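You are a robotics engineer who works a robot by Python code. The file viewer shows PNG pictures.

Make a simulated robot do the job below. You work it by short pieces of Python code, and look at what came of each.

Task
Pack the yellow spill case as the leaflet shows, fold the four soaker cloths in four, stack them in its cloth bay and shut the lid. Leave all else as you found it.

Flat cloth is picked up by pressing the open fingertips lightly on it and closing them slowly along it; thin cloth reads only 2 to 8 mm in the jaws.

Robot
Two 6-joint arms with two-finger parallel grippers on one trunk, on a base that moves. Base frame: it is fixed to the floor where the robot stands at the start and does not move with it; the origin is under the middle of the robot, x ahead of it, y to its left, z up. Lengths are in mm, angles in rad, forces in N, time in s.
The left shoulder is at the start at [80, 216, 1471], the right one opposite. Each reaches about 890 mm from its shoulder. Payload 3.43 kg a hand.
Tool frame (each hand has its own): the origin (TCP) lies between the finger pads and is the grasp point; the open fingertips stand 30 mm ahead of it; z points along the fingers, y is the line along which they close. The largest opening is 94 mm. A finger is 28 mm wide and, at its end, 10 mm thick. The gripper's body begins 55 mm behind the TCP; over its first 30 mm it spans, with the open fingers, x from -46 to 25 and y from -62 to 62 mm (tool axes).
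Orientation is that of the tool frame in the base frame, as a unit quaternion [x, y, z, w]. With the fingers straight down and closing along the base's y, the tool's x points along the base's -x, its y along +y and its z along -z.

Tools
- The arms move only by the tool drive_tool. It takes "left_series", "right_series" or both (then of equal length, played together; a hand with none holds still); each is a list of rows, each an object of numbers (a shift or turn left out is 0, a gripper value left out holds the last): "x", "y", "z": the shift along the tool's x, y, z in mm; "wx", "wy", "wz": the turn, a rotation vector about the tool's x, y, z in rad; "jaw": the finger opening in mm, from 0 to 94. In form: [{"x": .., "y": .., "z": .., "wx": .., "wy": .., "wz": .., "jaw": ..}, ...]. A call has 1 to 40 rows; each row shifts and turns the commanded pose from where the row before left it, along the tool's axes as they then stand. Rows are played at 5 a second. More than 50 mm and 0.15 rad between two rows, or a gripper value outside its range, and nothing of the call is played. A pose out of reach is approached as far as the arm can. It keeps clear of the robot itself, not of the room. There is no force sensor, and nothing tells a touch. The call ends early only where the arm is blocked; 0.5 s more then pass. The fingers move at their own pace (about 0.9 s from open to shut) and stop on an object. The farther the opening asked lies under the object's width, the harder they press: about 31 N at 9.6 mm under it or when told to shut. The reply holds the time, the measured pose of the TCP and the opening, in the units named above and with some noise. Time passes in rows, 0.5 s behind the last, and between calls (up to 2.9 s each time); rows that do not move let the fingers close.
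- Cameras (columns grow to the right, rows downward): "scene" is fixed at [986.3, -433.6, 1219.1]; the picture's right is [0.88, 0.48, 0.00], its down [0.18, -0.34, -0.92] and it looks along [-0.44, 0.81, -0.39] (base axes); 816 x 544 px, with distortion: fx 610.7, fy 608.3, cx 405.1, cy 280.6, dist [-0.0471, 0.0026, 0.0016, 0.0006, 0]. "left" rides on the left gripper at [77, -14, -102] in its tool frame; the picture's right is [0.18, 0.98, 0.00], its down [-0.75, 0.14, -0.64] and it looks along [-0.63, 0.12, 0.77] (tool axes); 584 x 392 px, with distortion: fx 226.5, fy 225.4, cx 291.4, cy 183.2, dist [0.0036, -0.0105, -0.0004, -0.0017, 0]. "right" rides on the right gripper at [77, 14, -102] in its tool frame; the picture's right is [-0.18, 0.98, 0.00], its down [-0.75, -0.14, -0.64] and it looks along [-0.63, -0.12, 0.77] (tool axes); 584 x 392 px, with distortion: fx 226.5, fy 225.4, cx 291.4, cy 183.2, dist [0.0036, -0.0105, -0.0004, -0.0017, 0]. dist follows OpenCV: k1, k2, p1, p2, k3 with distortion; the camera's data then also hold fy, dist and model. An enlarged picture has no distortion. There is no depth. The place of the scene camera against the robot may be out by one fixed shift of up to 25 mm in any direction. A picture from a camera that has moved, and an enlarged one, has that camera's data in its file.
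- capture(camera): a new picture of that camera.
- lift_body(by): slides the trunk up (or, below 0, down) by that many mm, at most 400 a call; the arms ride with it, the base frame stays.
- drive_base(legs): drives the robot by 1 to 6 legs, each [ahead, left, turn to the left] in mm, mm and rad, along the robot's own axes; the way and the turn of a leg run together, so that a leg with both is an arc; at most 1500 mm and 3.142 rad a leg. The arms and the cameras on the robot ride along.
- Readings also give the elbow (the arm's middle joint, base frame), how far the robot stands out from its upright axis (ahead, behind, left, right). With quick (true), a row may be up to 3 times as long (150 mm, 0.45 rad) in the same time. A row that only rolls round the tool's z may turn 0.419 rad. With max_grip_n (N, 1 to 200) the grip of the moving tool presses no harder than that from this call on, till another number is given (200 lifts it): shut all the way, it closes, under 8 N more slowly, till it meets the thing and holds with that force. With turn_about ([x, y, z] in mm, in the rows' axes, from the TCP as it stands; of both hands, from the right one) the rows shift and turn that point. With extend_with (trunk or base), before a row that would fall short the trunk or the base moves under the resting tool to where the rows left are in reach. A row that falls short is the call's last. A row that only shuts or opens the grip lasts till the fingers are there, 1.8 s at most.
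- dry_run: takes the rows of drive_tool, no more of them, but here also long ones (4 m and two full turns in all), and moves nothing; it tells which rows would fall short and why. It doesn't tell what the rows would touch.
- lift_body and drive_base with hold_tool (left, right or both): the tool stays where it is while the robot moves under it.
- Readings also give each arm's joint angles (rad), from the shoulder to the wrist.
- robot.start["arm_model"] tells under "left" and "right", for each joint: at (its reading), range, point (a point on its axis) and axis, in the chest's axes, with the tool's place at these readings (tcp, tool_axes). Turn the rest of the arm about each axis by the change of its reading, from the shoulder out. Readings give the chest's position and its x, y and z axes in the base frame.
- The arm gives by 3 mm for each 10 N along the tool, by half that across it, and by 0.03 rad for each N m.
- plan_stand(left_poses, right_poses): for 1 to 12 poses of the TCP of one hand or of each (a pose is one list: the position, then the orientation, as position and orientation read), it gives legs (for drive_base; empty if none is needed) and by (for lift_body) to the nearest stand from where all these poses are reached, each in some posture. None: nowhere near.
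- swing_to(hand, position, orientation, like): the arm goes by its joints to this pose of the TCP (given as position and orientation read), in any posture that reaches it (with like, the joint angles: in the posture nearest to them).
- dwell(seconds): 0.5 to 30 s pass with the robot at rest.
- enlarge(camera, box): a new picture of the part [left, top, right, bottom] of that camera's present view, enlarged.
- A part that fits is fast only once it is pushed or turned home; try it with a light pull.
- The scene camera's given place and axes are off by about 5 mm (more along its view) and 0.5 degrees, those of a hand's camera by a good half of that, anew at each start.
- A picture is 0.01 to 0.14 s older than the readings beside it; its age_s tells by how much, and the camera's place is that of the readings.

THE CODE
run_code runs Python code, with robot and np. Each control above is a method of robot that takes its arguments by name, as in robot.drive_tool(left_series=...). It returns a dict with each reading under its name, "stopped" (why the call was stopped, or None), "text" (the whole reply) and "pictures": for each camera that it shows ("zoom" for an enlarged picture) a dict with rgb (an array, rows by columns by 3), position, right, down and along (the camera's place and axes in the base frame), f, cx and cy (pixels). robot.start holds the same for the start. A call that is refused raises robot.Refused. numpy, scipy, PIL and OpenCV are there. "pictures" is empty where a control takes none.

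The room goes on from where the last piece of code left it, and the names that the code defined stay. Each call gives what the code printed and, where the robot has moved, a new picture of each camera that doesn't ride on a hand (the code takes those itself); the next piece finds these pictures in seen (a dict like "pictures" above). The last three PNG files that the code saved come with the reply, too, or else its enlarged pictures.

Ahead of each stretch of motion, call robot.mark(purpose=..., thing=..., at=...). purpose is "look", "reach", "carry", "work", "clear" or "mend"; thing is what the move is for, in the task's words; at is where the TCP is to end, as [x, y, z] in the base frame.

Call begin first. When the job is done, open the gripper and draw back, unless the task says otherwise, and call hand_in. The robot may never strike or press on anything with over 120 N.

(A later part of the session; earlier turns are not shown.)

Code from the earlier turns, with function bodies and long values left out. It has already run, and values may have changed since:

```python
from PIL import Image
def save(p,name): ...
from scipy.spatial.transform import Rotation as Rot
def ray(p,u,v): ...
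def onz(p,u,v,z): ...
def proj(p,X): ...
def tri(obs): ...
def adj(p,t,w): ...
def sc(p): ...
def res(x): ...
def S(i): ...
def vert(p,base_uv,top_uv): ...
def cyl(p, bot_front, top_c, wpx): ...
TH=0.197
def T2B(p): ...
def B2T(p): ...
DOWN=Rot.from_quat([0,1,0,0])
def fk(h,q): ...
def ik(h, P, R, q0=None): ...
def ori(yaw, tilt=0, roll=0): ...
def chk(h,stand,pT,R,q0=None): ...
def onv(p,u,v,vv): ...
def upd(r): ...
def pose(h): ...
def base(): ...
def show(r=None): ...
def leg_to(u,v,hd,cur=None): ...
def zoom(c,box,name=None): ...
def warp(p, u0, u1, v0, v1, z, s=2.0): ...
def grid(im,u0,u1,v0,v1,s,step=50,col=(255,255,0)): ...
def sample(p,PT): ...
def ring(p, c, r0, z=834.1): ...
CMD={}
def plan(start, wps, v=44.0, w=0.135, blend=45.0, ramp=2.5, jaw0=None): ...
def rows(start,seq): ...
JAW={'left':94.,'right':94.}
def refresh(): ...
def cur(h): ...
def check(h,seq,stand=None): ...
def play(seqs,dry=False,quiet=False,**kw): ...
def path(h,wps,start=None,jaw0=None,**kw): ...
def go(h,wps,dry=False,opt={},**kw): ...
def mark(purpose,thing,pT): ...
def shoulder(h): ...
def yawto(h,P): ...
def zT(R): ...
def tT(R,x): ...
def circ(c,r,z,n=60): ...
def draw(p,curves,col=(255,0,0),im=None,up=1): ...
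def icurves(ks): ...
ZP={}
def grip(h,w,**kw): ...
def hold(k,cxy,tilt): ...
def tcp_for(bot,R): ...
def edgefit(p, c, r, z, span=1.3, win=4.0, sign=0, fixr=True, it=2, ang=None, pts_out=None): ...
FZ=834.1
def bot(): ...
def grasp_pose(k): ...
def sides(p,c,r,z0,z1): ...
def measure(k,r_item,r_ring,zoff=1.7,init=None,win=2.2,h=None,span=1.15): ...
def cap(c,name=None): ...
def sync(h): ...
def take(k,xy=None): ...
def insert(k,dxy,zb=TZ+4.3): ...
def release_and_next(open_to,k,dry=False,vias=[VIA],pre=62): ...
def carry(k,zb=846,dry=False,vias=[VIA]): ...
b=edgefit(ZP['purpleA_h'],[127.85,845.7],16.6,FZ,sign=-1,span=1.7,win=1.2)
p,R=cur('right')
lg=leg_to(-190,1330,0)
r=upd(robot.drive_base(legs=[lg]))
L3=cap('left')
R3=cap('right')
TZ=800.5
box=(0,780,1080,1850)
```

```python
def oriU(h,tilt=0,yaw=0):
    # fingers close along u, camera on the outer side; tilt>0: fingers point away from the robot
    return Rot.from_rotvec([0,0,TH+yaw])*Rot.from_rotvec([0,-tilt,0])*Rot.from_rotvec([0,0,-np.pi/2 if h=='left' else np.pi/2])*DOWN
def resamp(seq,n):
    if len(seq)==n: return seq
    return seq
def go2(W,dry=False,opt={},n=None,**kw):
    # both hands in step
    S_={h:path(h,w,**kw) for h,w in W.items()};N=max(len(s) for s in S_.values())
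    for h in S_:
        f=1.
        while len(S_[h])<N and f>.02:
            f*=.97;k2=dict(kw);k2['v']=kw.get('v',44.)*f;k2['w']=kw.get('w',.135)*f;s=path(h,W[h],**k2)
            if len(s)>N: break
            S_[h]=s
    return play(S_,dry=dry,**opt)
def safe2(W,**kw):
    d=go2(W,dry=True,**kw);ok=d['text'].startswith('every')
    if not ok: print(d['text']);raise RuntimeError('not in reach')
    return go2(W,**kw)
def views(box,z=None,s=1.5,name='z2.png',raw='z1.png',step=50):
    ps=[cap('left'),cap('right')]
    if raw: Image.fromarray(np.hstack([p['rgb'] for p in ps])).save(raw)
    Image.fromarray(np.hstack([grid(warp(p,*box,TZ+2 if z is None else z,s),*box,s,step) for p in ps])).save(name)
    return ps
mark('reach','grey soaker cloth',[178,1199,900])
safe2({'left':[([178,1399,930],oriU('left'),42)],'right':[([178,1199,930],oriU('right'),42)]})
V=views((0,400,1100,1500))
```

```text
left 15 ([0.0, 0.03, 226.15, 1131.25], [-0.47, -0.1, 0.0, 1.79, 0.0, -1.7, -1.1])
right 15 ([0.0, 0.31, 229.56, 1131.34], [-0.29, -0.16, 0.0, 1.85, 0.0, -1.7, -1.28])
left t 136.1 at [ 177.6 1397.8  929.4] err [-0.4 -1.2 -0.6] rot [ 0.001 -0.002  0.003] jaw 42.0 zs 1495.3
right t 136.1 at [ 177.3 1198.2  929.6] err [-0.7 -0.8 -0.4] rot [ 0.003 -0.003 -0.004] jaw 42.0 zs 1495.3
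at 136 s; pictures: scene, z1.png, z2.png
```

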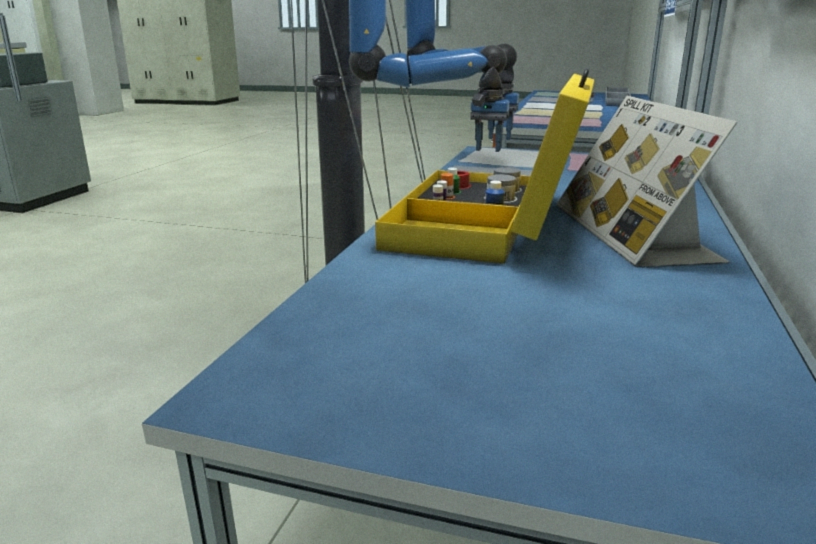

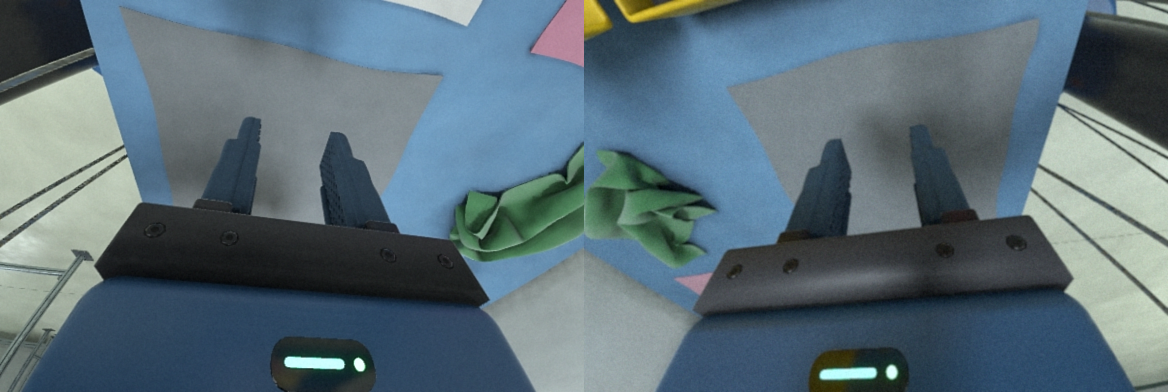

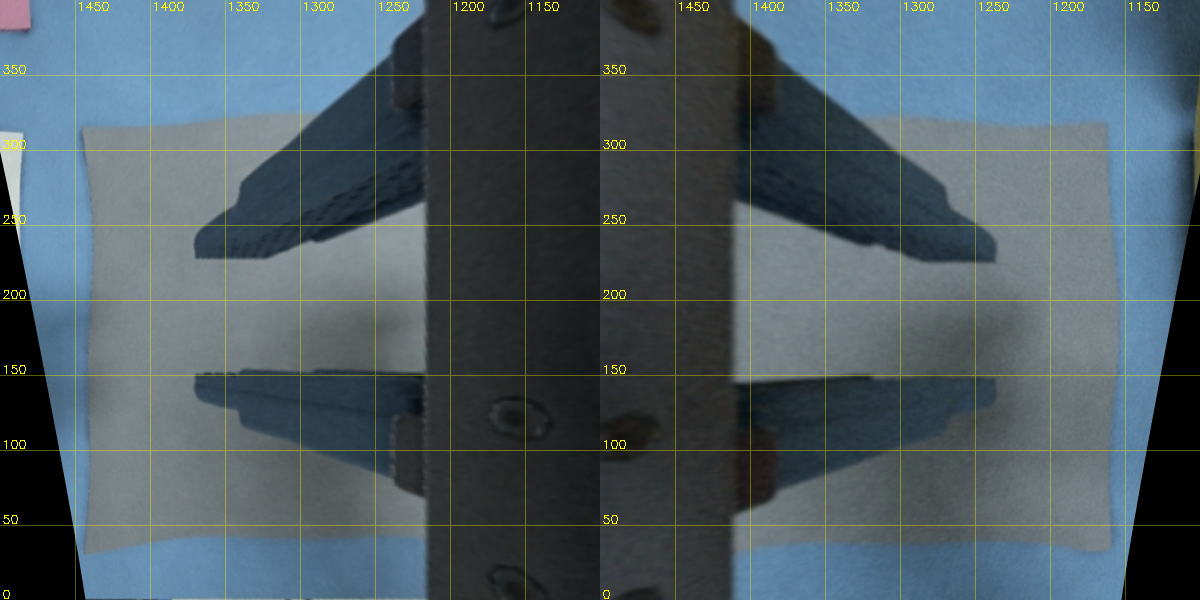

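```python
for h in('left','right'): sync(h)
mark('reach','grey soaker cloth',[177.5,1200,831])
safe2({'left':[([177,1400,831.5],oriU('left'),42)],'right':[([177.5,1200,831.5],oriU('right'),42)]},v=30)
P1=[zoom(h,[200,70,390,200]) for h in('left','right')]
Image.fromarray(np.hstack([p['rgb'] for p in P1])).save('z0.png')
```

```text
left 6 ([0.0, 0.33, 228.7, 1131.25], [-0.46, -0.06, 0.0, 1.44, 0.0, -1.38, -1.11])
right 6 ([0.0, 0.33, 229.57, 1131.19], [-0.3, -0.12, 0.0, 1.5, 0.0, -1.39, -1.27])
left t 137.9 at [ 176.8 1400.9  832. ] err [-0.2  0.9  0.5] rot [ 0.002  0.001 -0.007] jaw 42.0 zs 1495.3
right t 137.9 at [ 177.9 1200.1  831.6] err [0.4 0.1 0.1] rot [ 0.003 -0.     0.003] jaw 42.0 zs 1495.3
at 138 s; pictures: scene, z0.png
```

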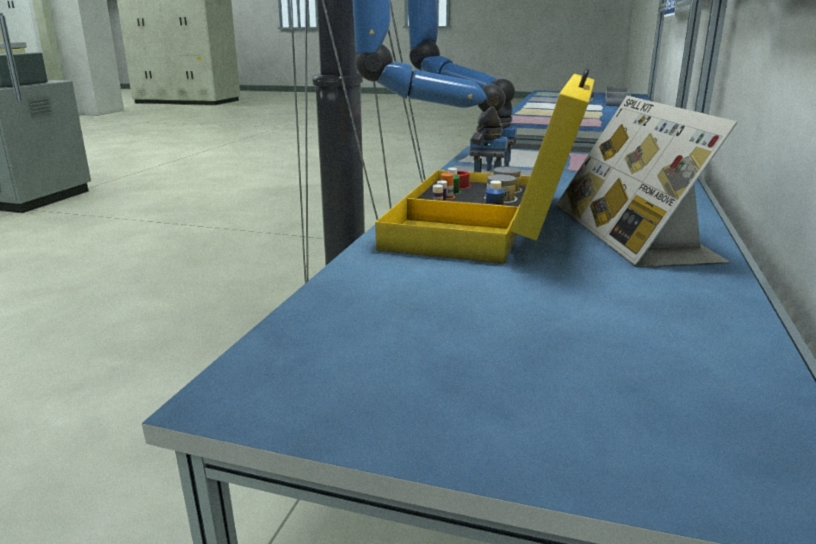

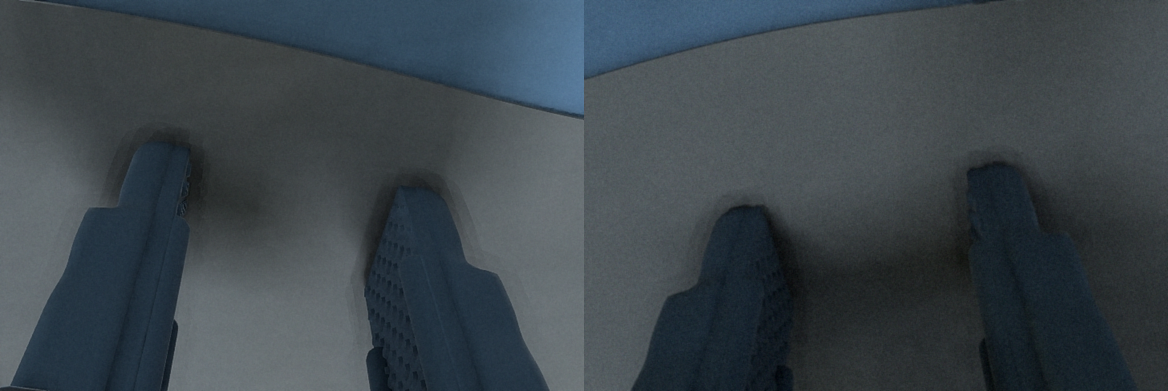

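```python
def pinch(hands,dz=0,w0=None,step=5.,quiet=False):
    seqs={}
    for h in hands:
        p,R=cur(h);w=JAW[h] if w0 is None else w0;p=p+[0,0,-dz]
        n=int(np.ceil(w/step));ws=list(np.linspace(w,0,n+1))
        seqs[h]=[(p,R,x) for x in ws+[0,0]]
    return play(seqs,quiet=quiet)
mark('work','grey soaker cloth',[177.5,1200,829.5])
pinch(['left','right'],dz=2.)
def pair(box=[150,40,440,235],name='z0.png'):
    P1=[zoom(h,box) for h in('left','right')];Image.fromarray(np.hstack([p['rgb'] for p in P1])).save(name);return P1
pair()
```

```text
left t 156.7 at [ 177.8 1400.2  831.6] err [0.8 0.2 2.1] rot [ 0.004 -0.002 -0.007] jaw 2.4 zs 1495.3
right t 156.7 at [ 178.1 1200.6  831.3] err [0.6 0.6 1.8] rot [-0.    -0.     0.003] jaw 2.4 zs 1495.3
at 157 s; pictures: scene, z0.png
```

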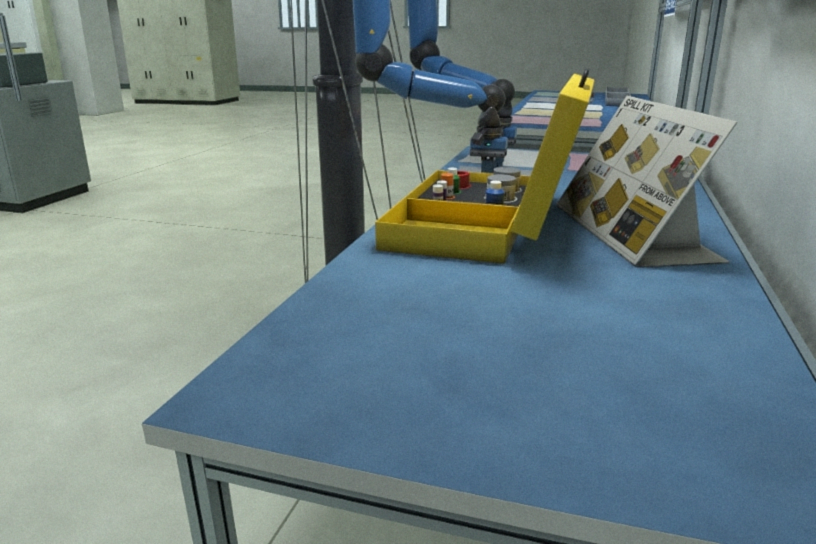

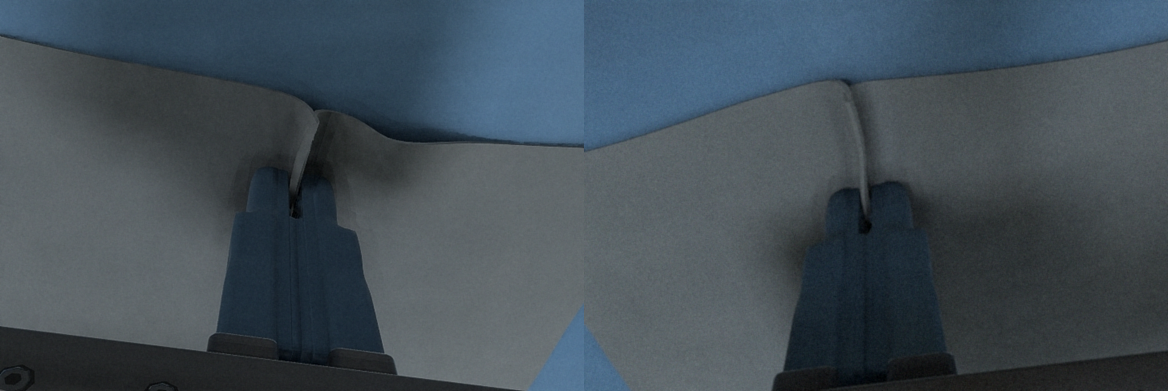

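```python
mark('work','grey soaker cloth',[300,1215,972])
safe2({h:[([200,v+4,890],oriU(h)),([300,v+15,970],oriU(h))] for h,v in(('left',1400),('right',1200))},v=30,blend=60)
pair([100,0,484,258])
save(zoom('scene',[440,70,580,190]),'z1.png')
```

```text
left 9 ([0.0, 0.24, 228.73, 1131.62], [-0.3, 0.21, 0.0, 1.56, 0.0, -1.77, -1.27])
right 9 ([0.0, 0.23, 229.79, 1131.16], [-0.25, 0.19, 0.0, 1.59, 0.0, -1.78, -1.32])
left t 159.0 at [ 300.6 1415.4  970. ] err [ 0.6  0.4 -0. ] rot [ 0.003 -0.    -0.007] jaw 2.4 zs 1495.3
right t 159.0 at [ 300.8 1215.5  969.5] err [ 0.8  0.5 -0.5] rot [0.    0.003 0.003] jaw 2.4 zs 1495.3
at 160 s; pictures: scene, z0.png, z1.png
```

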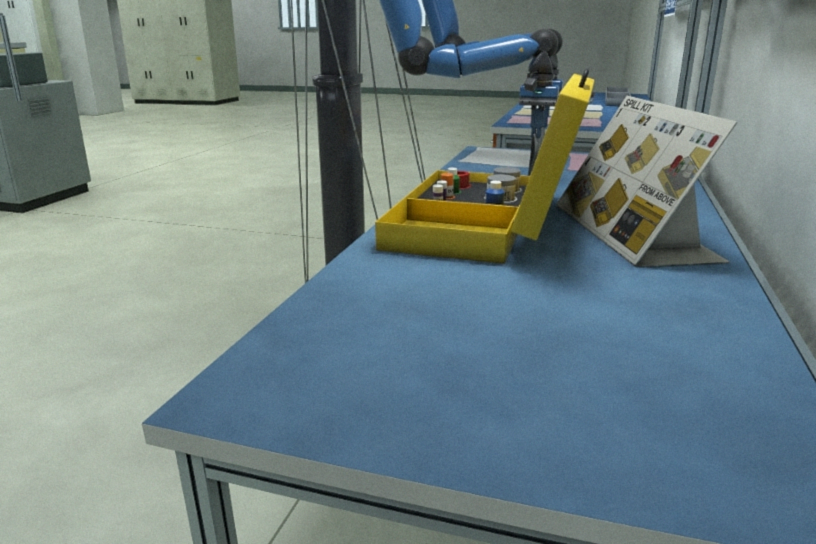

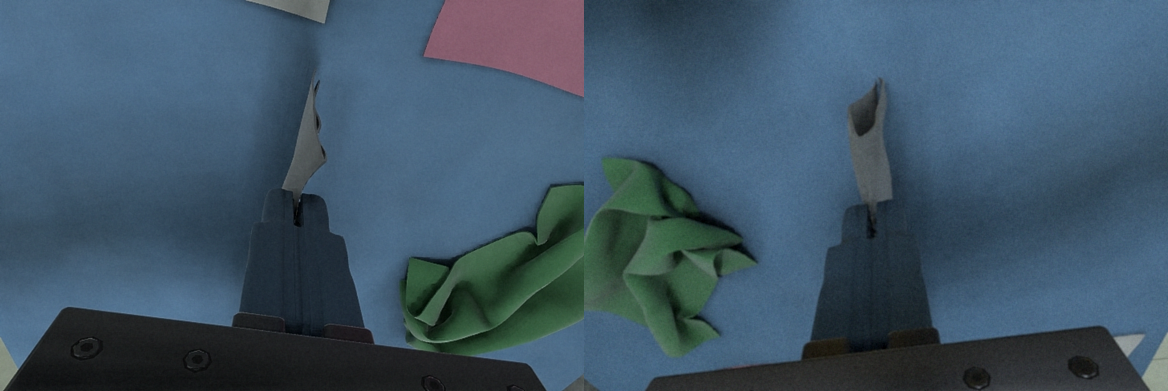

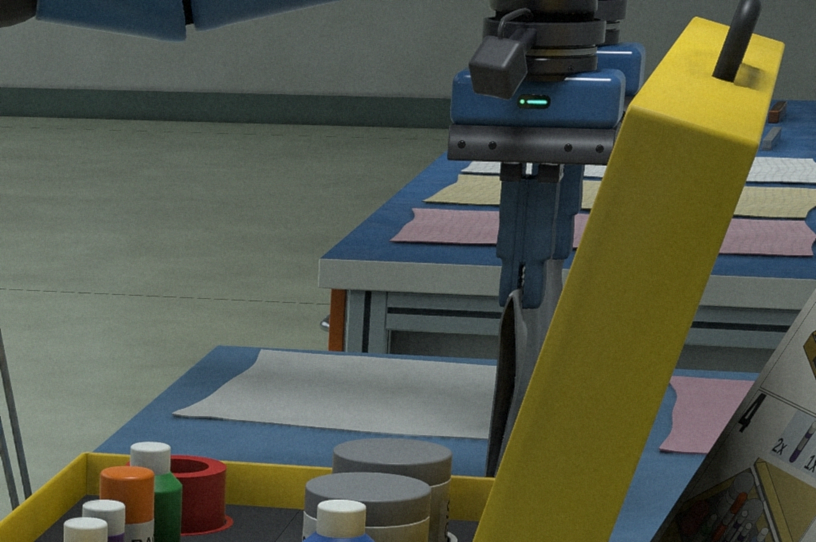

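```python
def tip2tcp(pt,R): return np.array(pt,float)-30*zT(R)
def lay_wps(h,v,u0,u1,z0=940,z1=809,tilt=.45,yaw=0):
    R1=oriU(h,tilt*.35);R2=oriU(h,tilt)
    return [(tip2tcp([u0-(u0-u1)*.42,v,z0-(z0-z1)*.42],R1),R1),(tip2tcp([u1+15,v,z1+4],R2),R2),(tip2tcp([u1,v,z1],R2),R2)]
mark('work','grey soaker cloth',[125,1215,836])
safe2({h:lay_wps(h,v,300,138) for h,v in(('left',1415),('right',1215))},v=24,blend=30)
pair([100,0,484,258])
```

```text
left 12 ([0.0, 0.25, 229.77, 1131.39], [-0.72, -0.38, 0.0, 1.67, -0.36, -0.97, -0.69])
right 12 ([0.0, 0.24, 230.27, 1131.21], [-0.62, -0.42, 0.0, 1.69, -0.32, -0.92, -0.8])
left t 163.0 at [ 125.  1415.9  836.5] err [0.  0.9 0.5] rot [-0.002  0.002 -0.006] jaw 2.4 zs 1495.3
right t 163.0 at [ 124.8 1214.8  835.5] err [-0.2 -0.2 -0.5] rot [-0.002  0.     0.003] jaw 2.4 zs 1495.3
at 163 s; pictures: scene, z0.png
```

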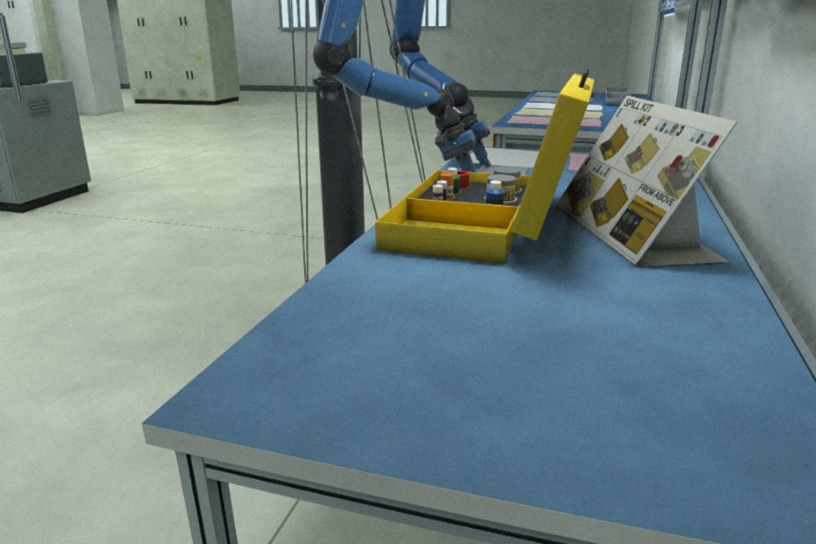

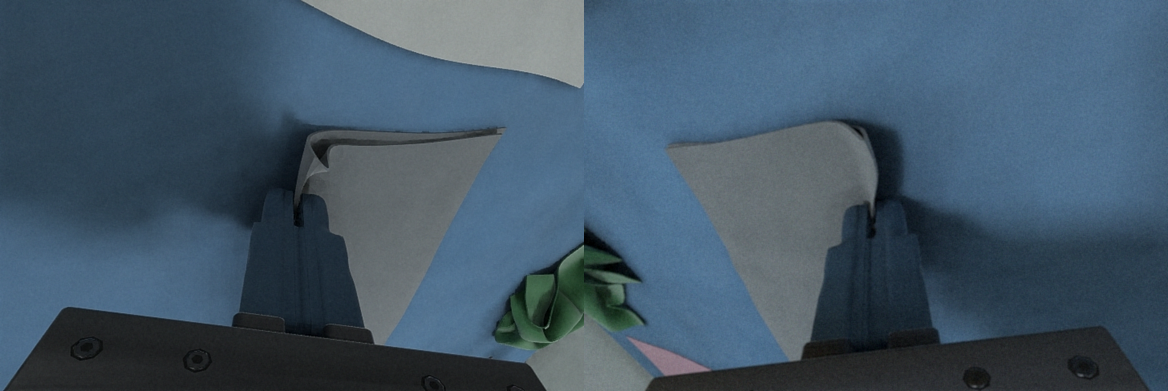

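```python
def letgo(hands,back=(-1,0),w=22):
    seqs={}
    for h in hands:
        p,R=cur(h);b=np.r_[back,0.]
        seqs[h]=[(p+[0,0,2],R,w),(p+[0,0,4]+b*2,R,w),(p+[0,0,5]+b*4,R,w),(p+[0,0,8]+b*14,R,w),(p+[0,0,18]+b*26,R,w),(p+[0,0,38]+b*34,R,w)]
    return seqs
def chain(seqs,W,**kw):
    # append smooth paths to the given beginnings, in step
    out={};S_={}
    for h in W:
        s=seqs[h];S_[h]=path(h,W[h],start=(s[-1][0],s[-1][1]),jaw0=s[-1][2],**kw)
    return {h:seqs[h]+S_[h] for h in W}
def run(seqs,**opt):
    d=play(seqs,dry=True)
    if not d['text'].startswith('every'): print(d['text']);raise RuntimeError('not in reach')
    return play(seqs,**opt)
mark('clear','grey soaker cloth',[185,1315,925])
s=letgo(['left','right'])
run(chain(s,{'left':[([150,1500,930],oriU('left',.1),42),([178,1560,945],oriU('left'),42)],'right':[([140,1240,915],ori(1.,0.1),42),([185,1315,925],ori(0,0),42)]},ramp=1.5))
V=views((0,400,1100,1520))
```

```text
left 12 ([0.0, 0.27, 218.22, 1132.58], [0.06, -0.19, 0.0, 1.93, -0.0, -1.74, -1.63])
right 21 ([0.0, 0.33, 223.65, 1131.18], [-0.6, 0.0, 0.0, 1.67, 0.0, -1.68, 0.6])
left t 167.7 at [ 179.1 1560.6  945.6] err [1.1 0.6 0.6] rot [ 0.002  0.001 -0.003] jaw 42.4 zs 1495.3
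right t 167.7 at [ 184.5 1315.2  924.1] err [-0.5  0.2 -0.9] rot [-0.    -0.     0.005] jaw 41.2 zs 1495.3
at 168 s; pictures: scene, z1.png, z2.png
```

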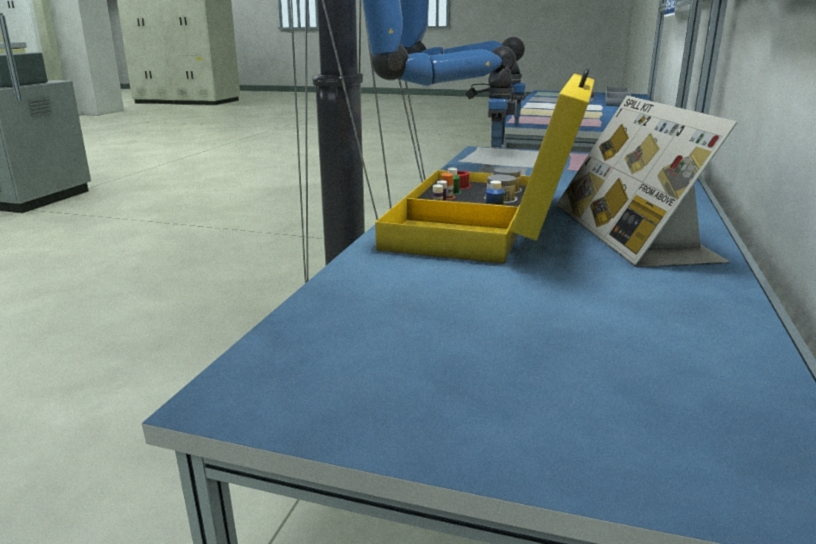

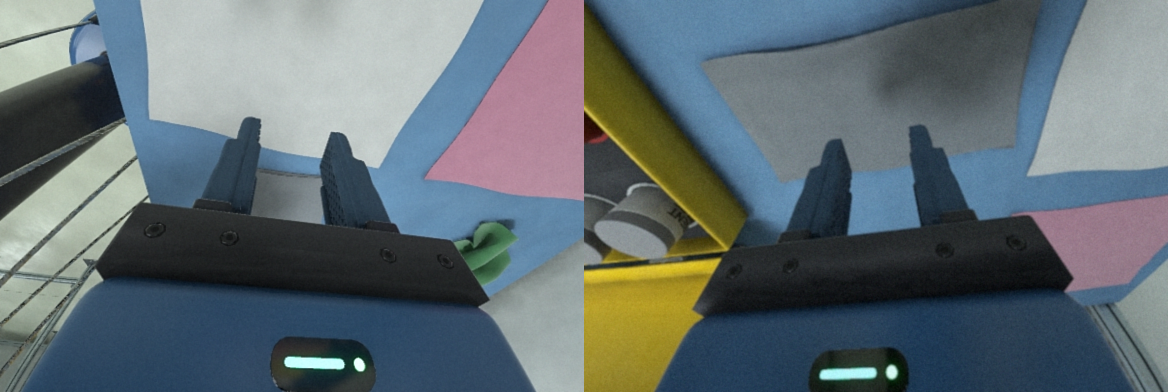

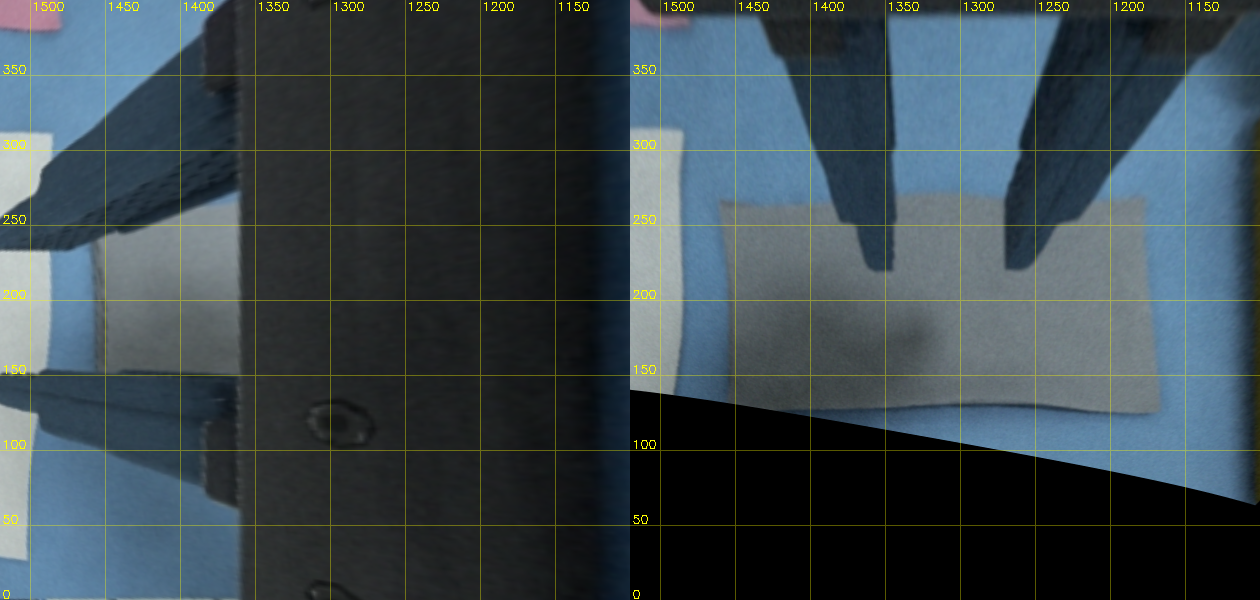

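```python
def pinch(hands,dz=0,step=4.5,quiet=False,hold=3):
    seqs={}
    for h in hands:
        p,R=cur(h);w=JAW[h];p=p+[0,0,-dz]
        n=int(np.ceil(w/step));ws=list(np.linspace(w,0,n+1))[1:]+[0]*hold
        seqs[h]=[(p+[0,0,.04*(i+1)],R,x) for i,x in enumerate(ws)]
    return play(seqs,quiet=quiet)
sync('right');mark('reach','grey soaker cloth',[195,1314.5,830])
go('right',[([195,1314.5,850],ori(0,0),46),([195,1314.5,829.5],ori(0,0),46)],v=25)
mark('work','grey soaker cloth',[195,1314.5,830])
pinch(['right'])
pair([100,0,484,258])
```

```text
right t 169.8 at [ 195.4 1315.   832. ] err [0.4 0.5 2.5] rot [-0.002  0.004 -0.005] jaw 46.0 zs 1495.3
right t 174.8 at [ 195.5 1315.1  831.9] err [0.5 0.6 1.8] rot [-0.    -0.002 -0.001] jaw 10.0 zs 1495.3
at 175 s; pictures: scene, z0.png
```

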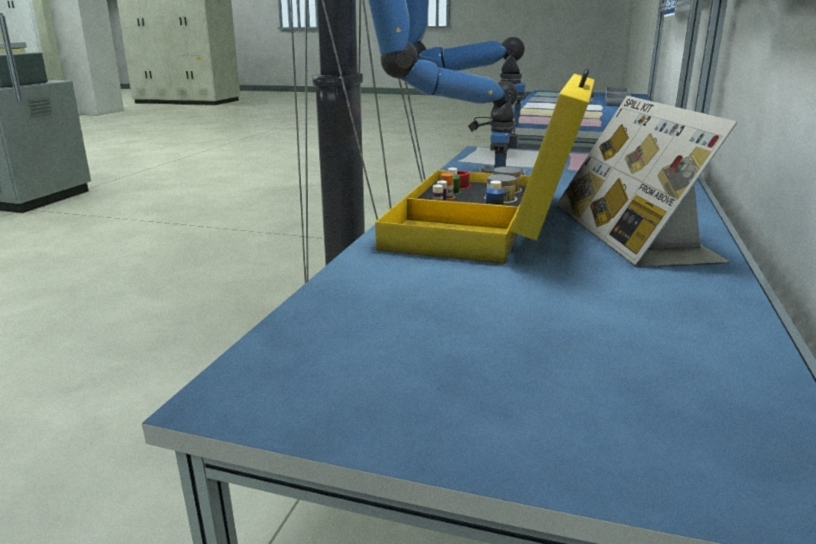

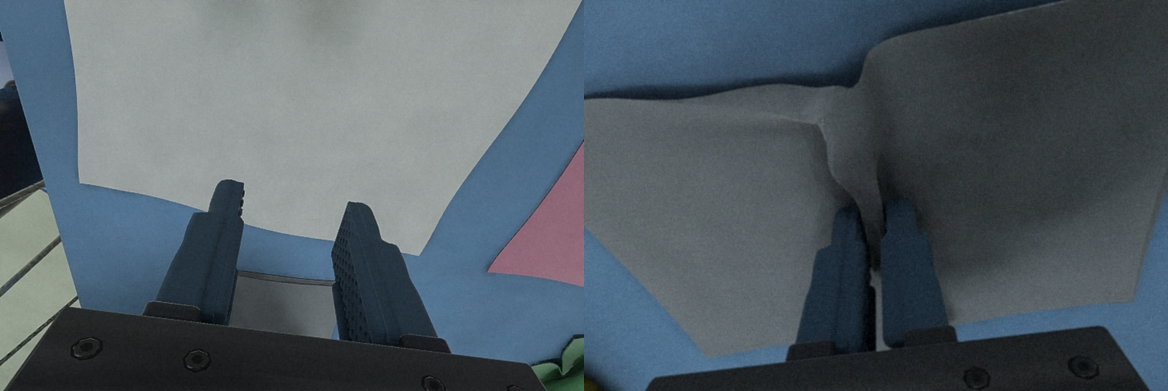

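```python
grip('right',0)
pair([180,60,420,230],'z1.png')
p,R=cur('right')
go('right',[([195,1314.5,885],R)],v=20)
pair([100,0,484,258])
```

```text
jaw 10.0 None [ 195.5 1315.1  831.9]
right t 176.7 at [ 195.2 1314.4  885.3] err [ 0.2 -0.1  0.3] rot [ 0.     0.002 -0.001] jaw 10.0 zs 1495.3
at 177 s; pictures: scene, z1.png, z0.png
```

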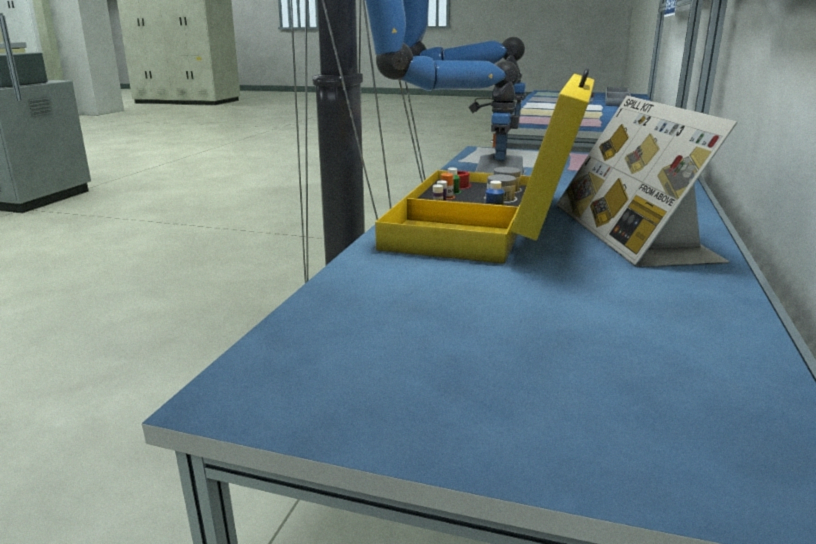

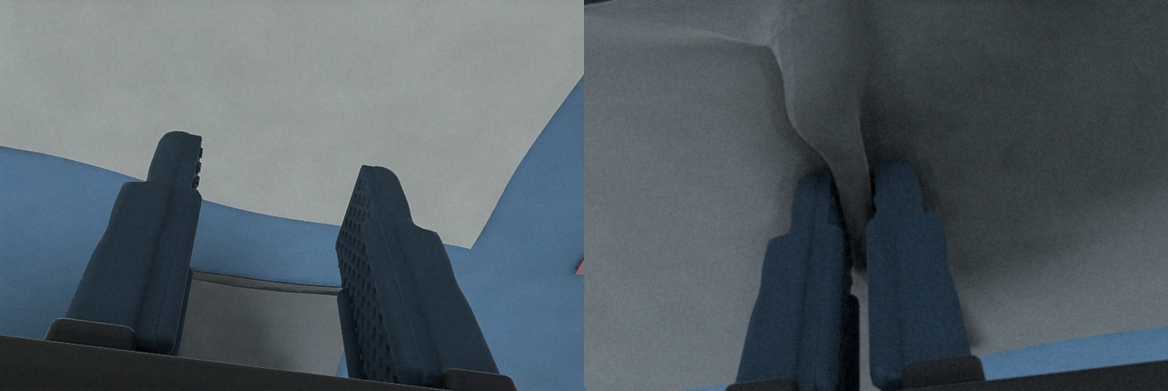

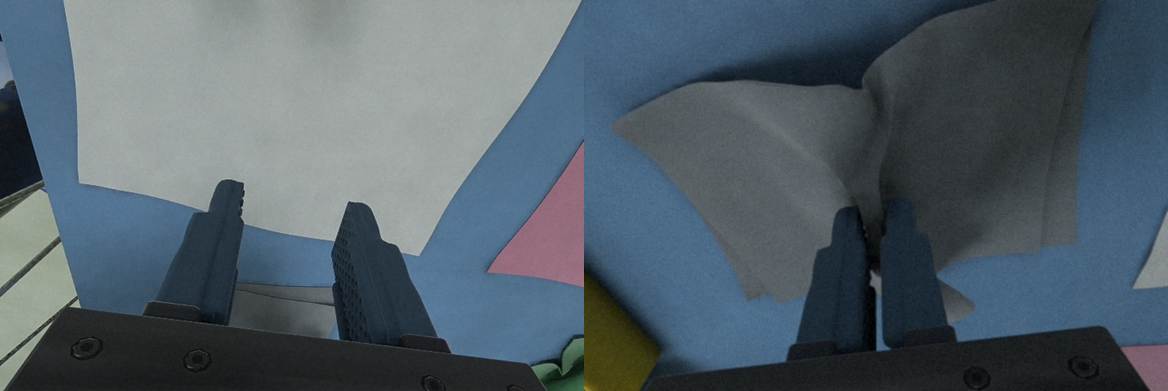

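```python
V=views((50,380,1120,1500),s=1.8,raw=None)
save(zoom('scene',[460,130,540,185]),'z0.png')
save(zoom('right',[250,110,450,240]),'z1.png')
```

```text
at 177 s; pictures: z2.png, z0.png, z1.png
```

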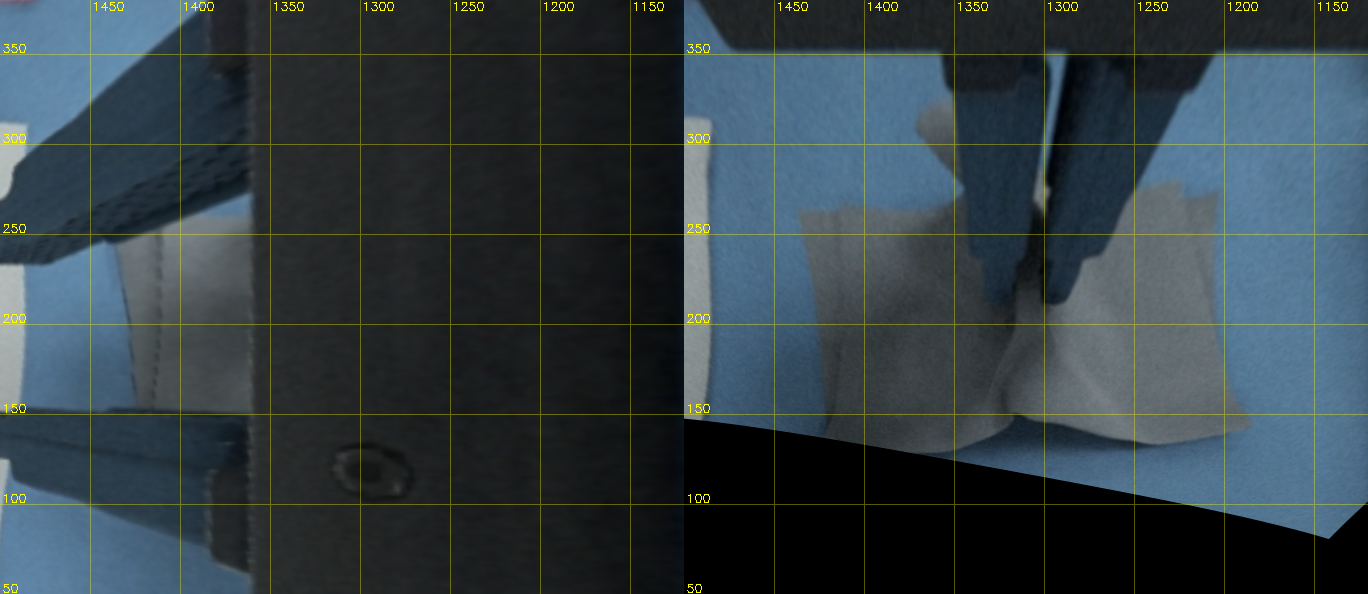

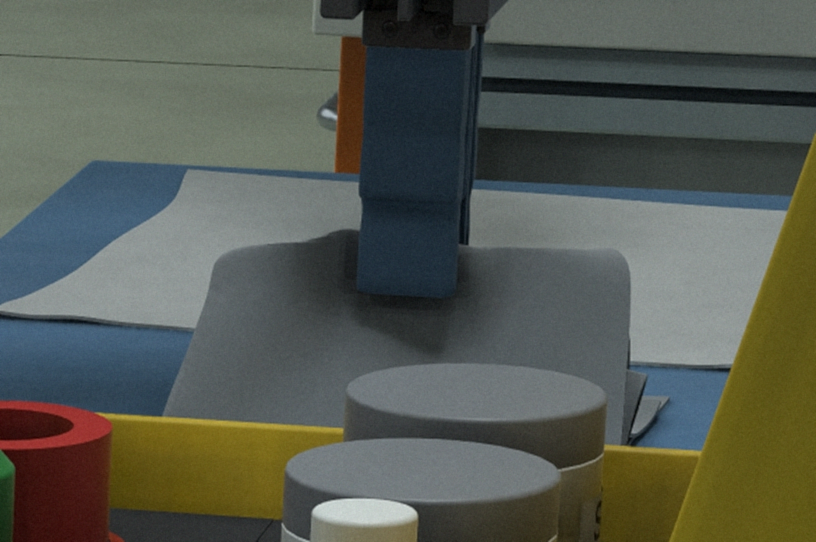

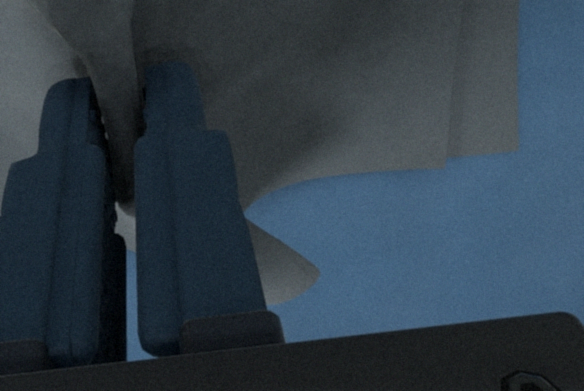

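```python
go('right',[([195,1314.5,920],R)],v=20)
V=views((50,380,1120,1500),s=1.8,raw=None)
save(zoom('scene',[455,125,545,185]),'z0.png')
save(zoom('right',[150,30,450,240]),'z1.png')
```

```text
right t 177.9 at [ 195.1 1314.3  920.3] err [ 0.1 -0.2  0.3] rot [ 0.     0.002 -0.001] jaw 10.0 zs 1495.3
at 178 s; pictures: scene, z2.png, z0.png, z1.png
```

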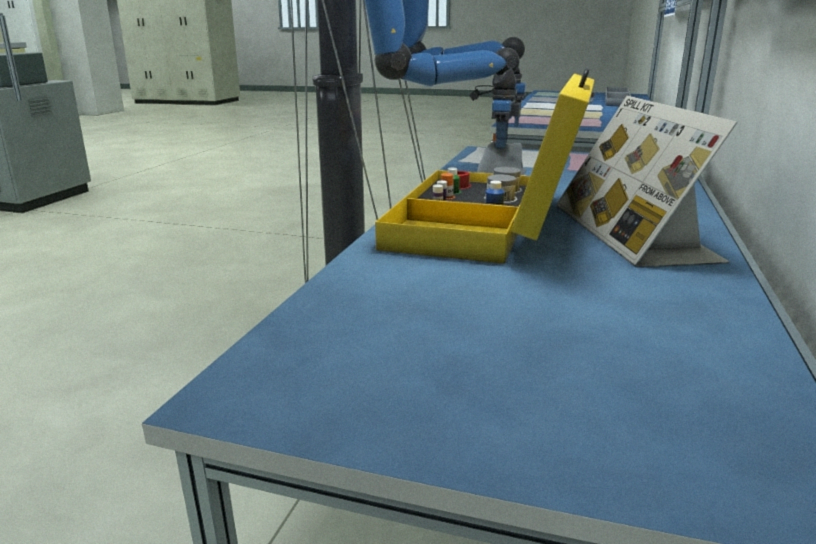

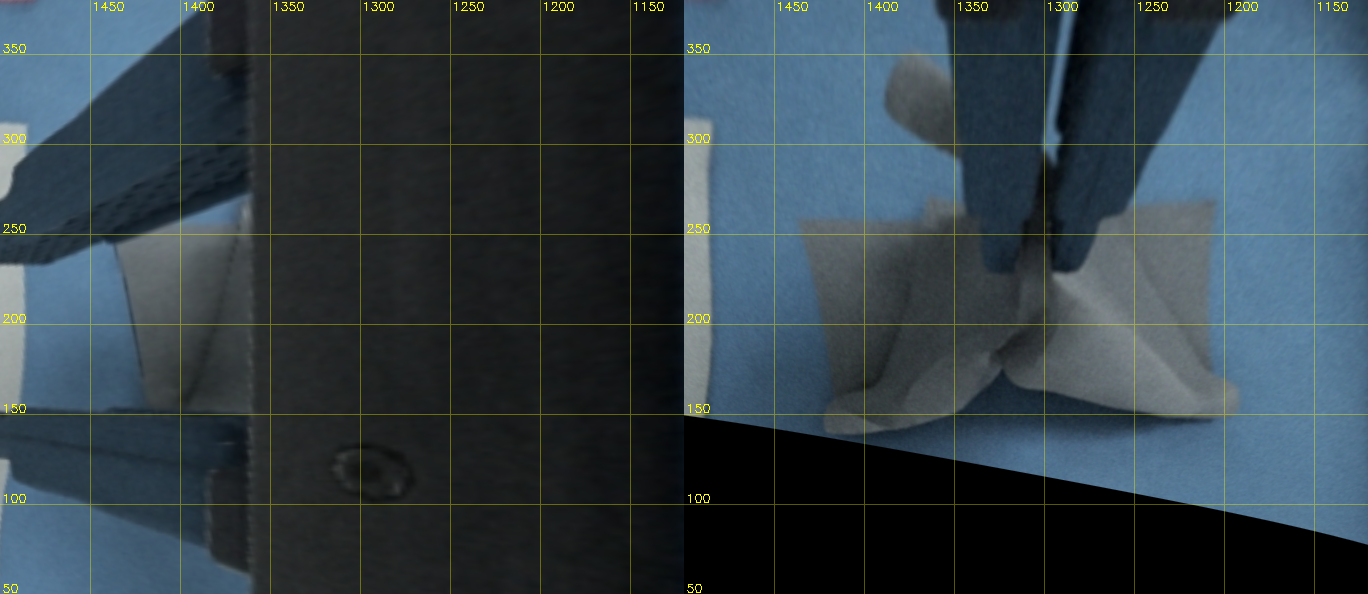

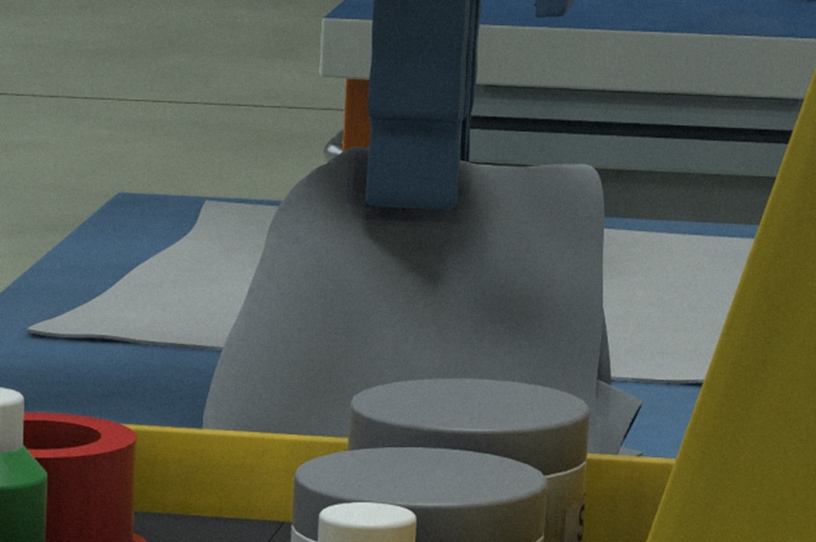

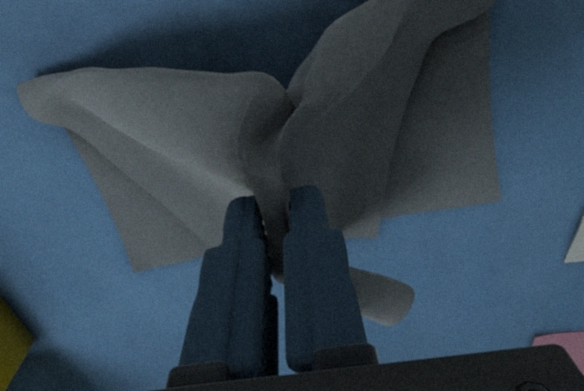

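```python
def bright(p,g=1.8): return np.clip(p['rgb'].astype(float)*g,0,255).astype(np.uint8)
Image.fromarray(bright(zoom('right',[245,105,345,200]),2.6)).save('z0.png')
Image.fromarray(bright(zoom('left',[240,140,340,225]),1.6)).save('z1.png')
Image.fromarray(bright(zoom('right',[170,20,420,190]),2.)).save('z2.png')
```

```text
at 178 s; pictures: z0.png, z1.png, z2.png
```

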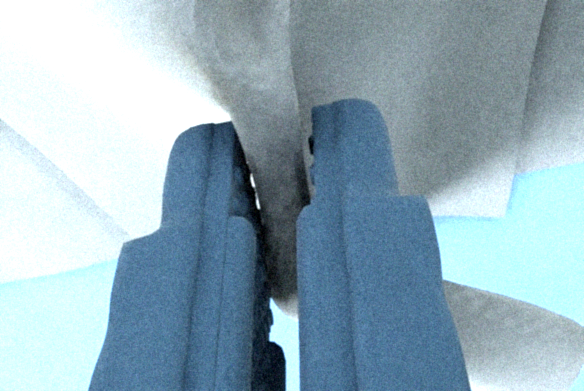

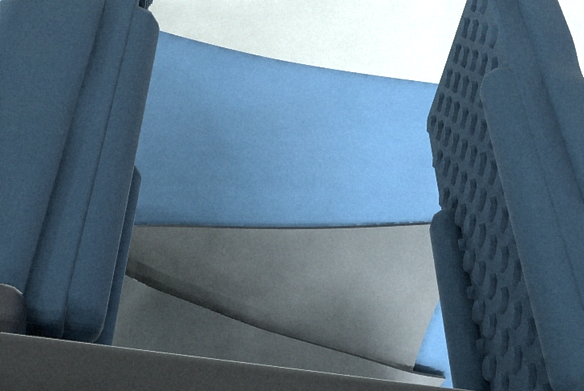

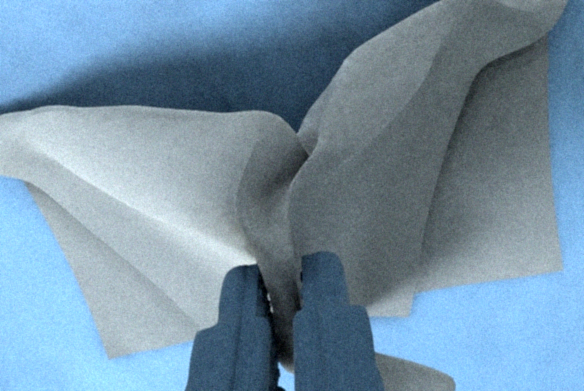

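```python
mark('mend','grey soaker cloth',[195,1314.5,838])
go('right',[([196,1314.5,838],R)],v=12)
V=views((50,380,1120,1500),s=1.8,raw=None)
Image.fromarray(bright(zoom('right',[100,20,484,230]),1.8)).save('z0.png')
```

```text
right t 180.5 at [ 196.5 1315.1  839.4] err [0.5 0.6 1.4] rot [ 0.002  0.002 -0.001] jaw 10.0 zs 1495.3
at 181 s; pictures: scene, z2.png, z0.png
```

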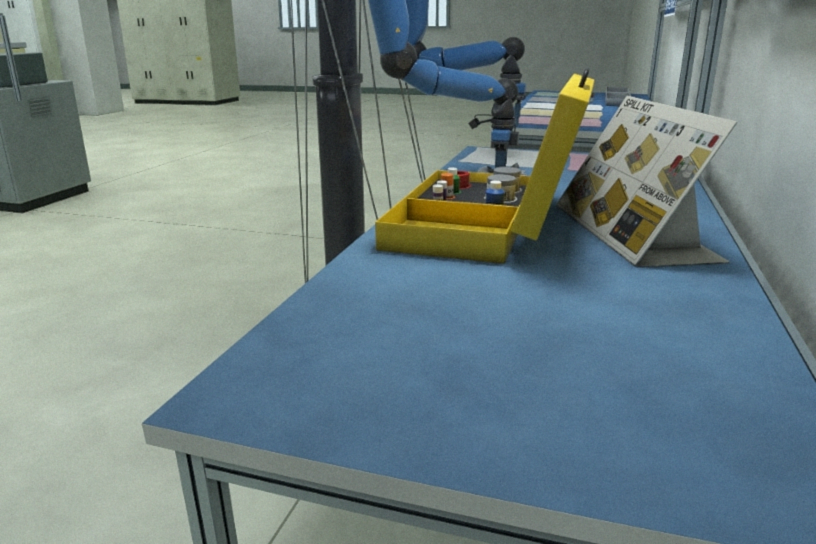

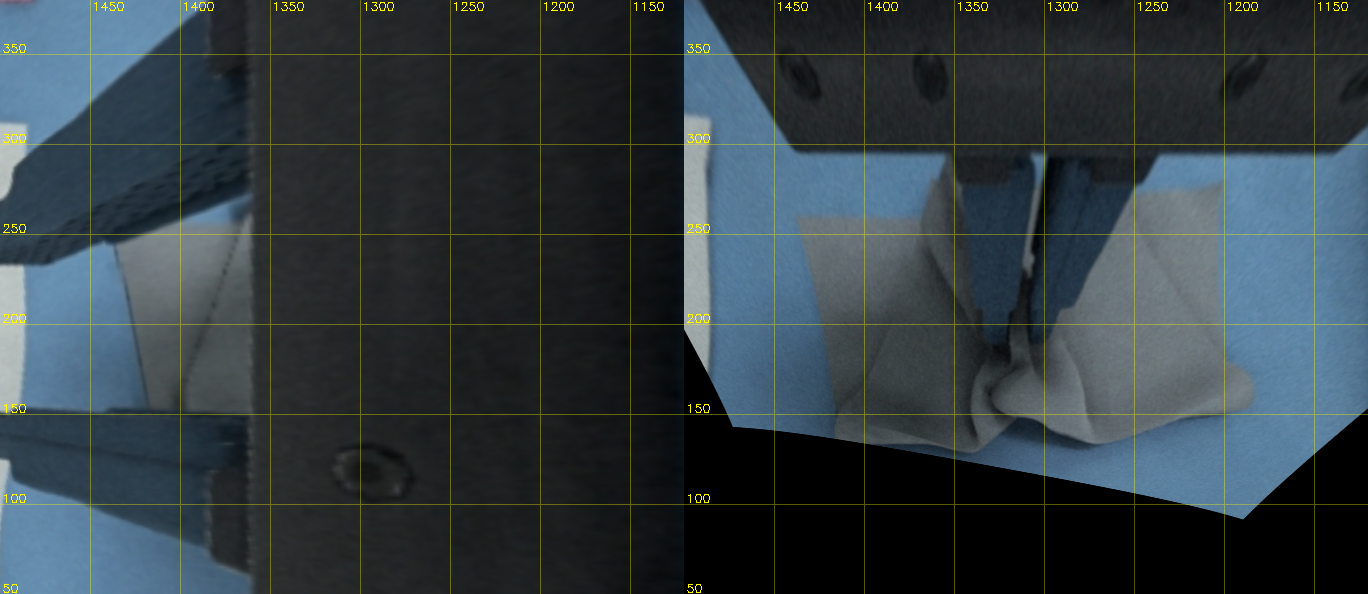

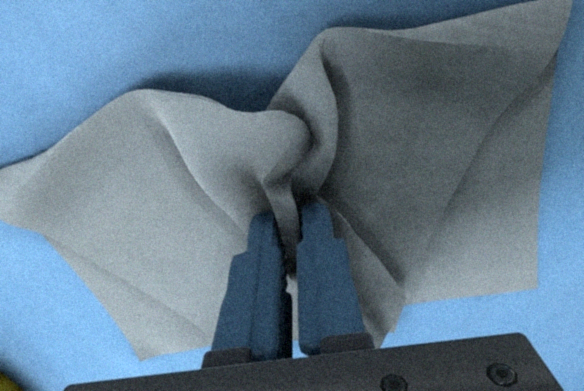

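```python
mark('mend','grey soaker cloth',[195,1215,915])
p,R=cur('right')
s={'right':[(p+[0,0,1],R,34),(p+[0,0,2],R,34),(p+[0,0,5],R,34),(p+[0,0,20],R,34)],'left':[(*cur('left'),42)]*4}
run(chain(s,{'right':[([196,1300,900],ori(.3),40),([195,1205,920],oriU('right'),60)],'left':[([195,1420,920],oriU('left'),60)]},ramp=1.5))
V=views((50,380,1120,1500),s=1.8)
```

```text
right 17 ([0.0, 0.34, 223.93, 1131.16], [-0.3, -0.1, 0.0, 1.77, 0.0, -1.67, -1.27])
left 9 ([0.0, 0.27, 219.38, 1131.26], [-0.38, -0.08, 0.0, 1.74, 0.0, -1.67, -1.19])
right t 185.1 at [ 195.  1204.8  920.5] err [-0.  -0.2  0.5] rot [0.    0.003 0.003] jaw 59.2 zs 1495.3
left t 185.1 at [ 195.6 1420.1  920.4] err [0.6 0.1 0.4] rot [ 0.003  0.003 -0.003] jaw 60.0 zs 1495.3
at 185 s; pictures: scene, z1.png, z2.png
```

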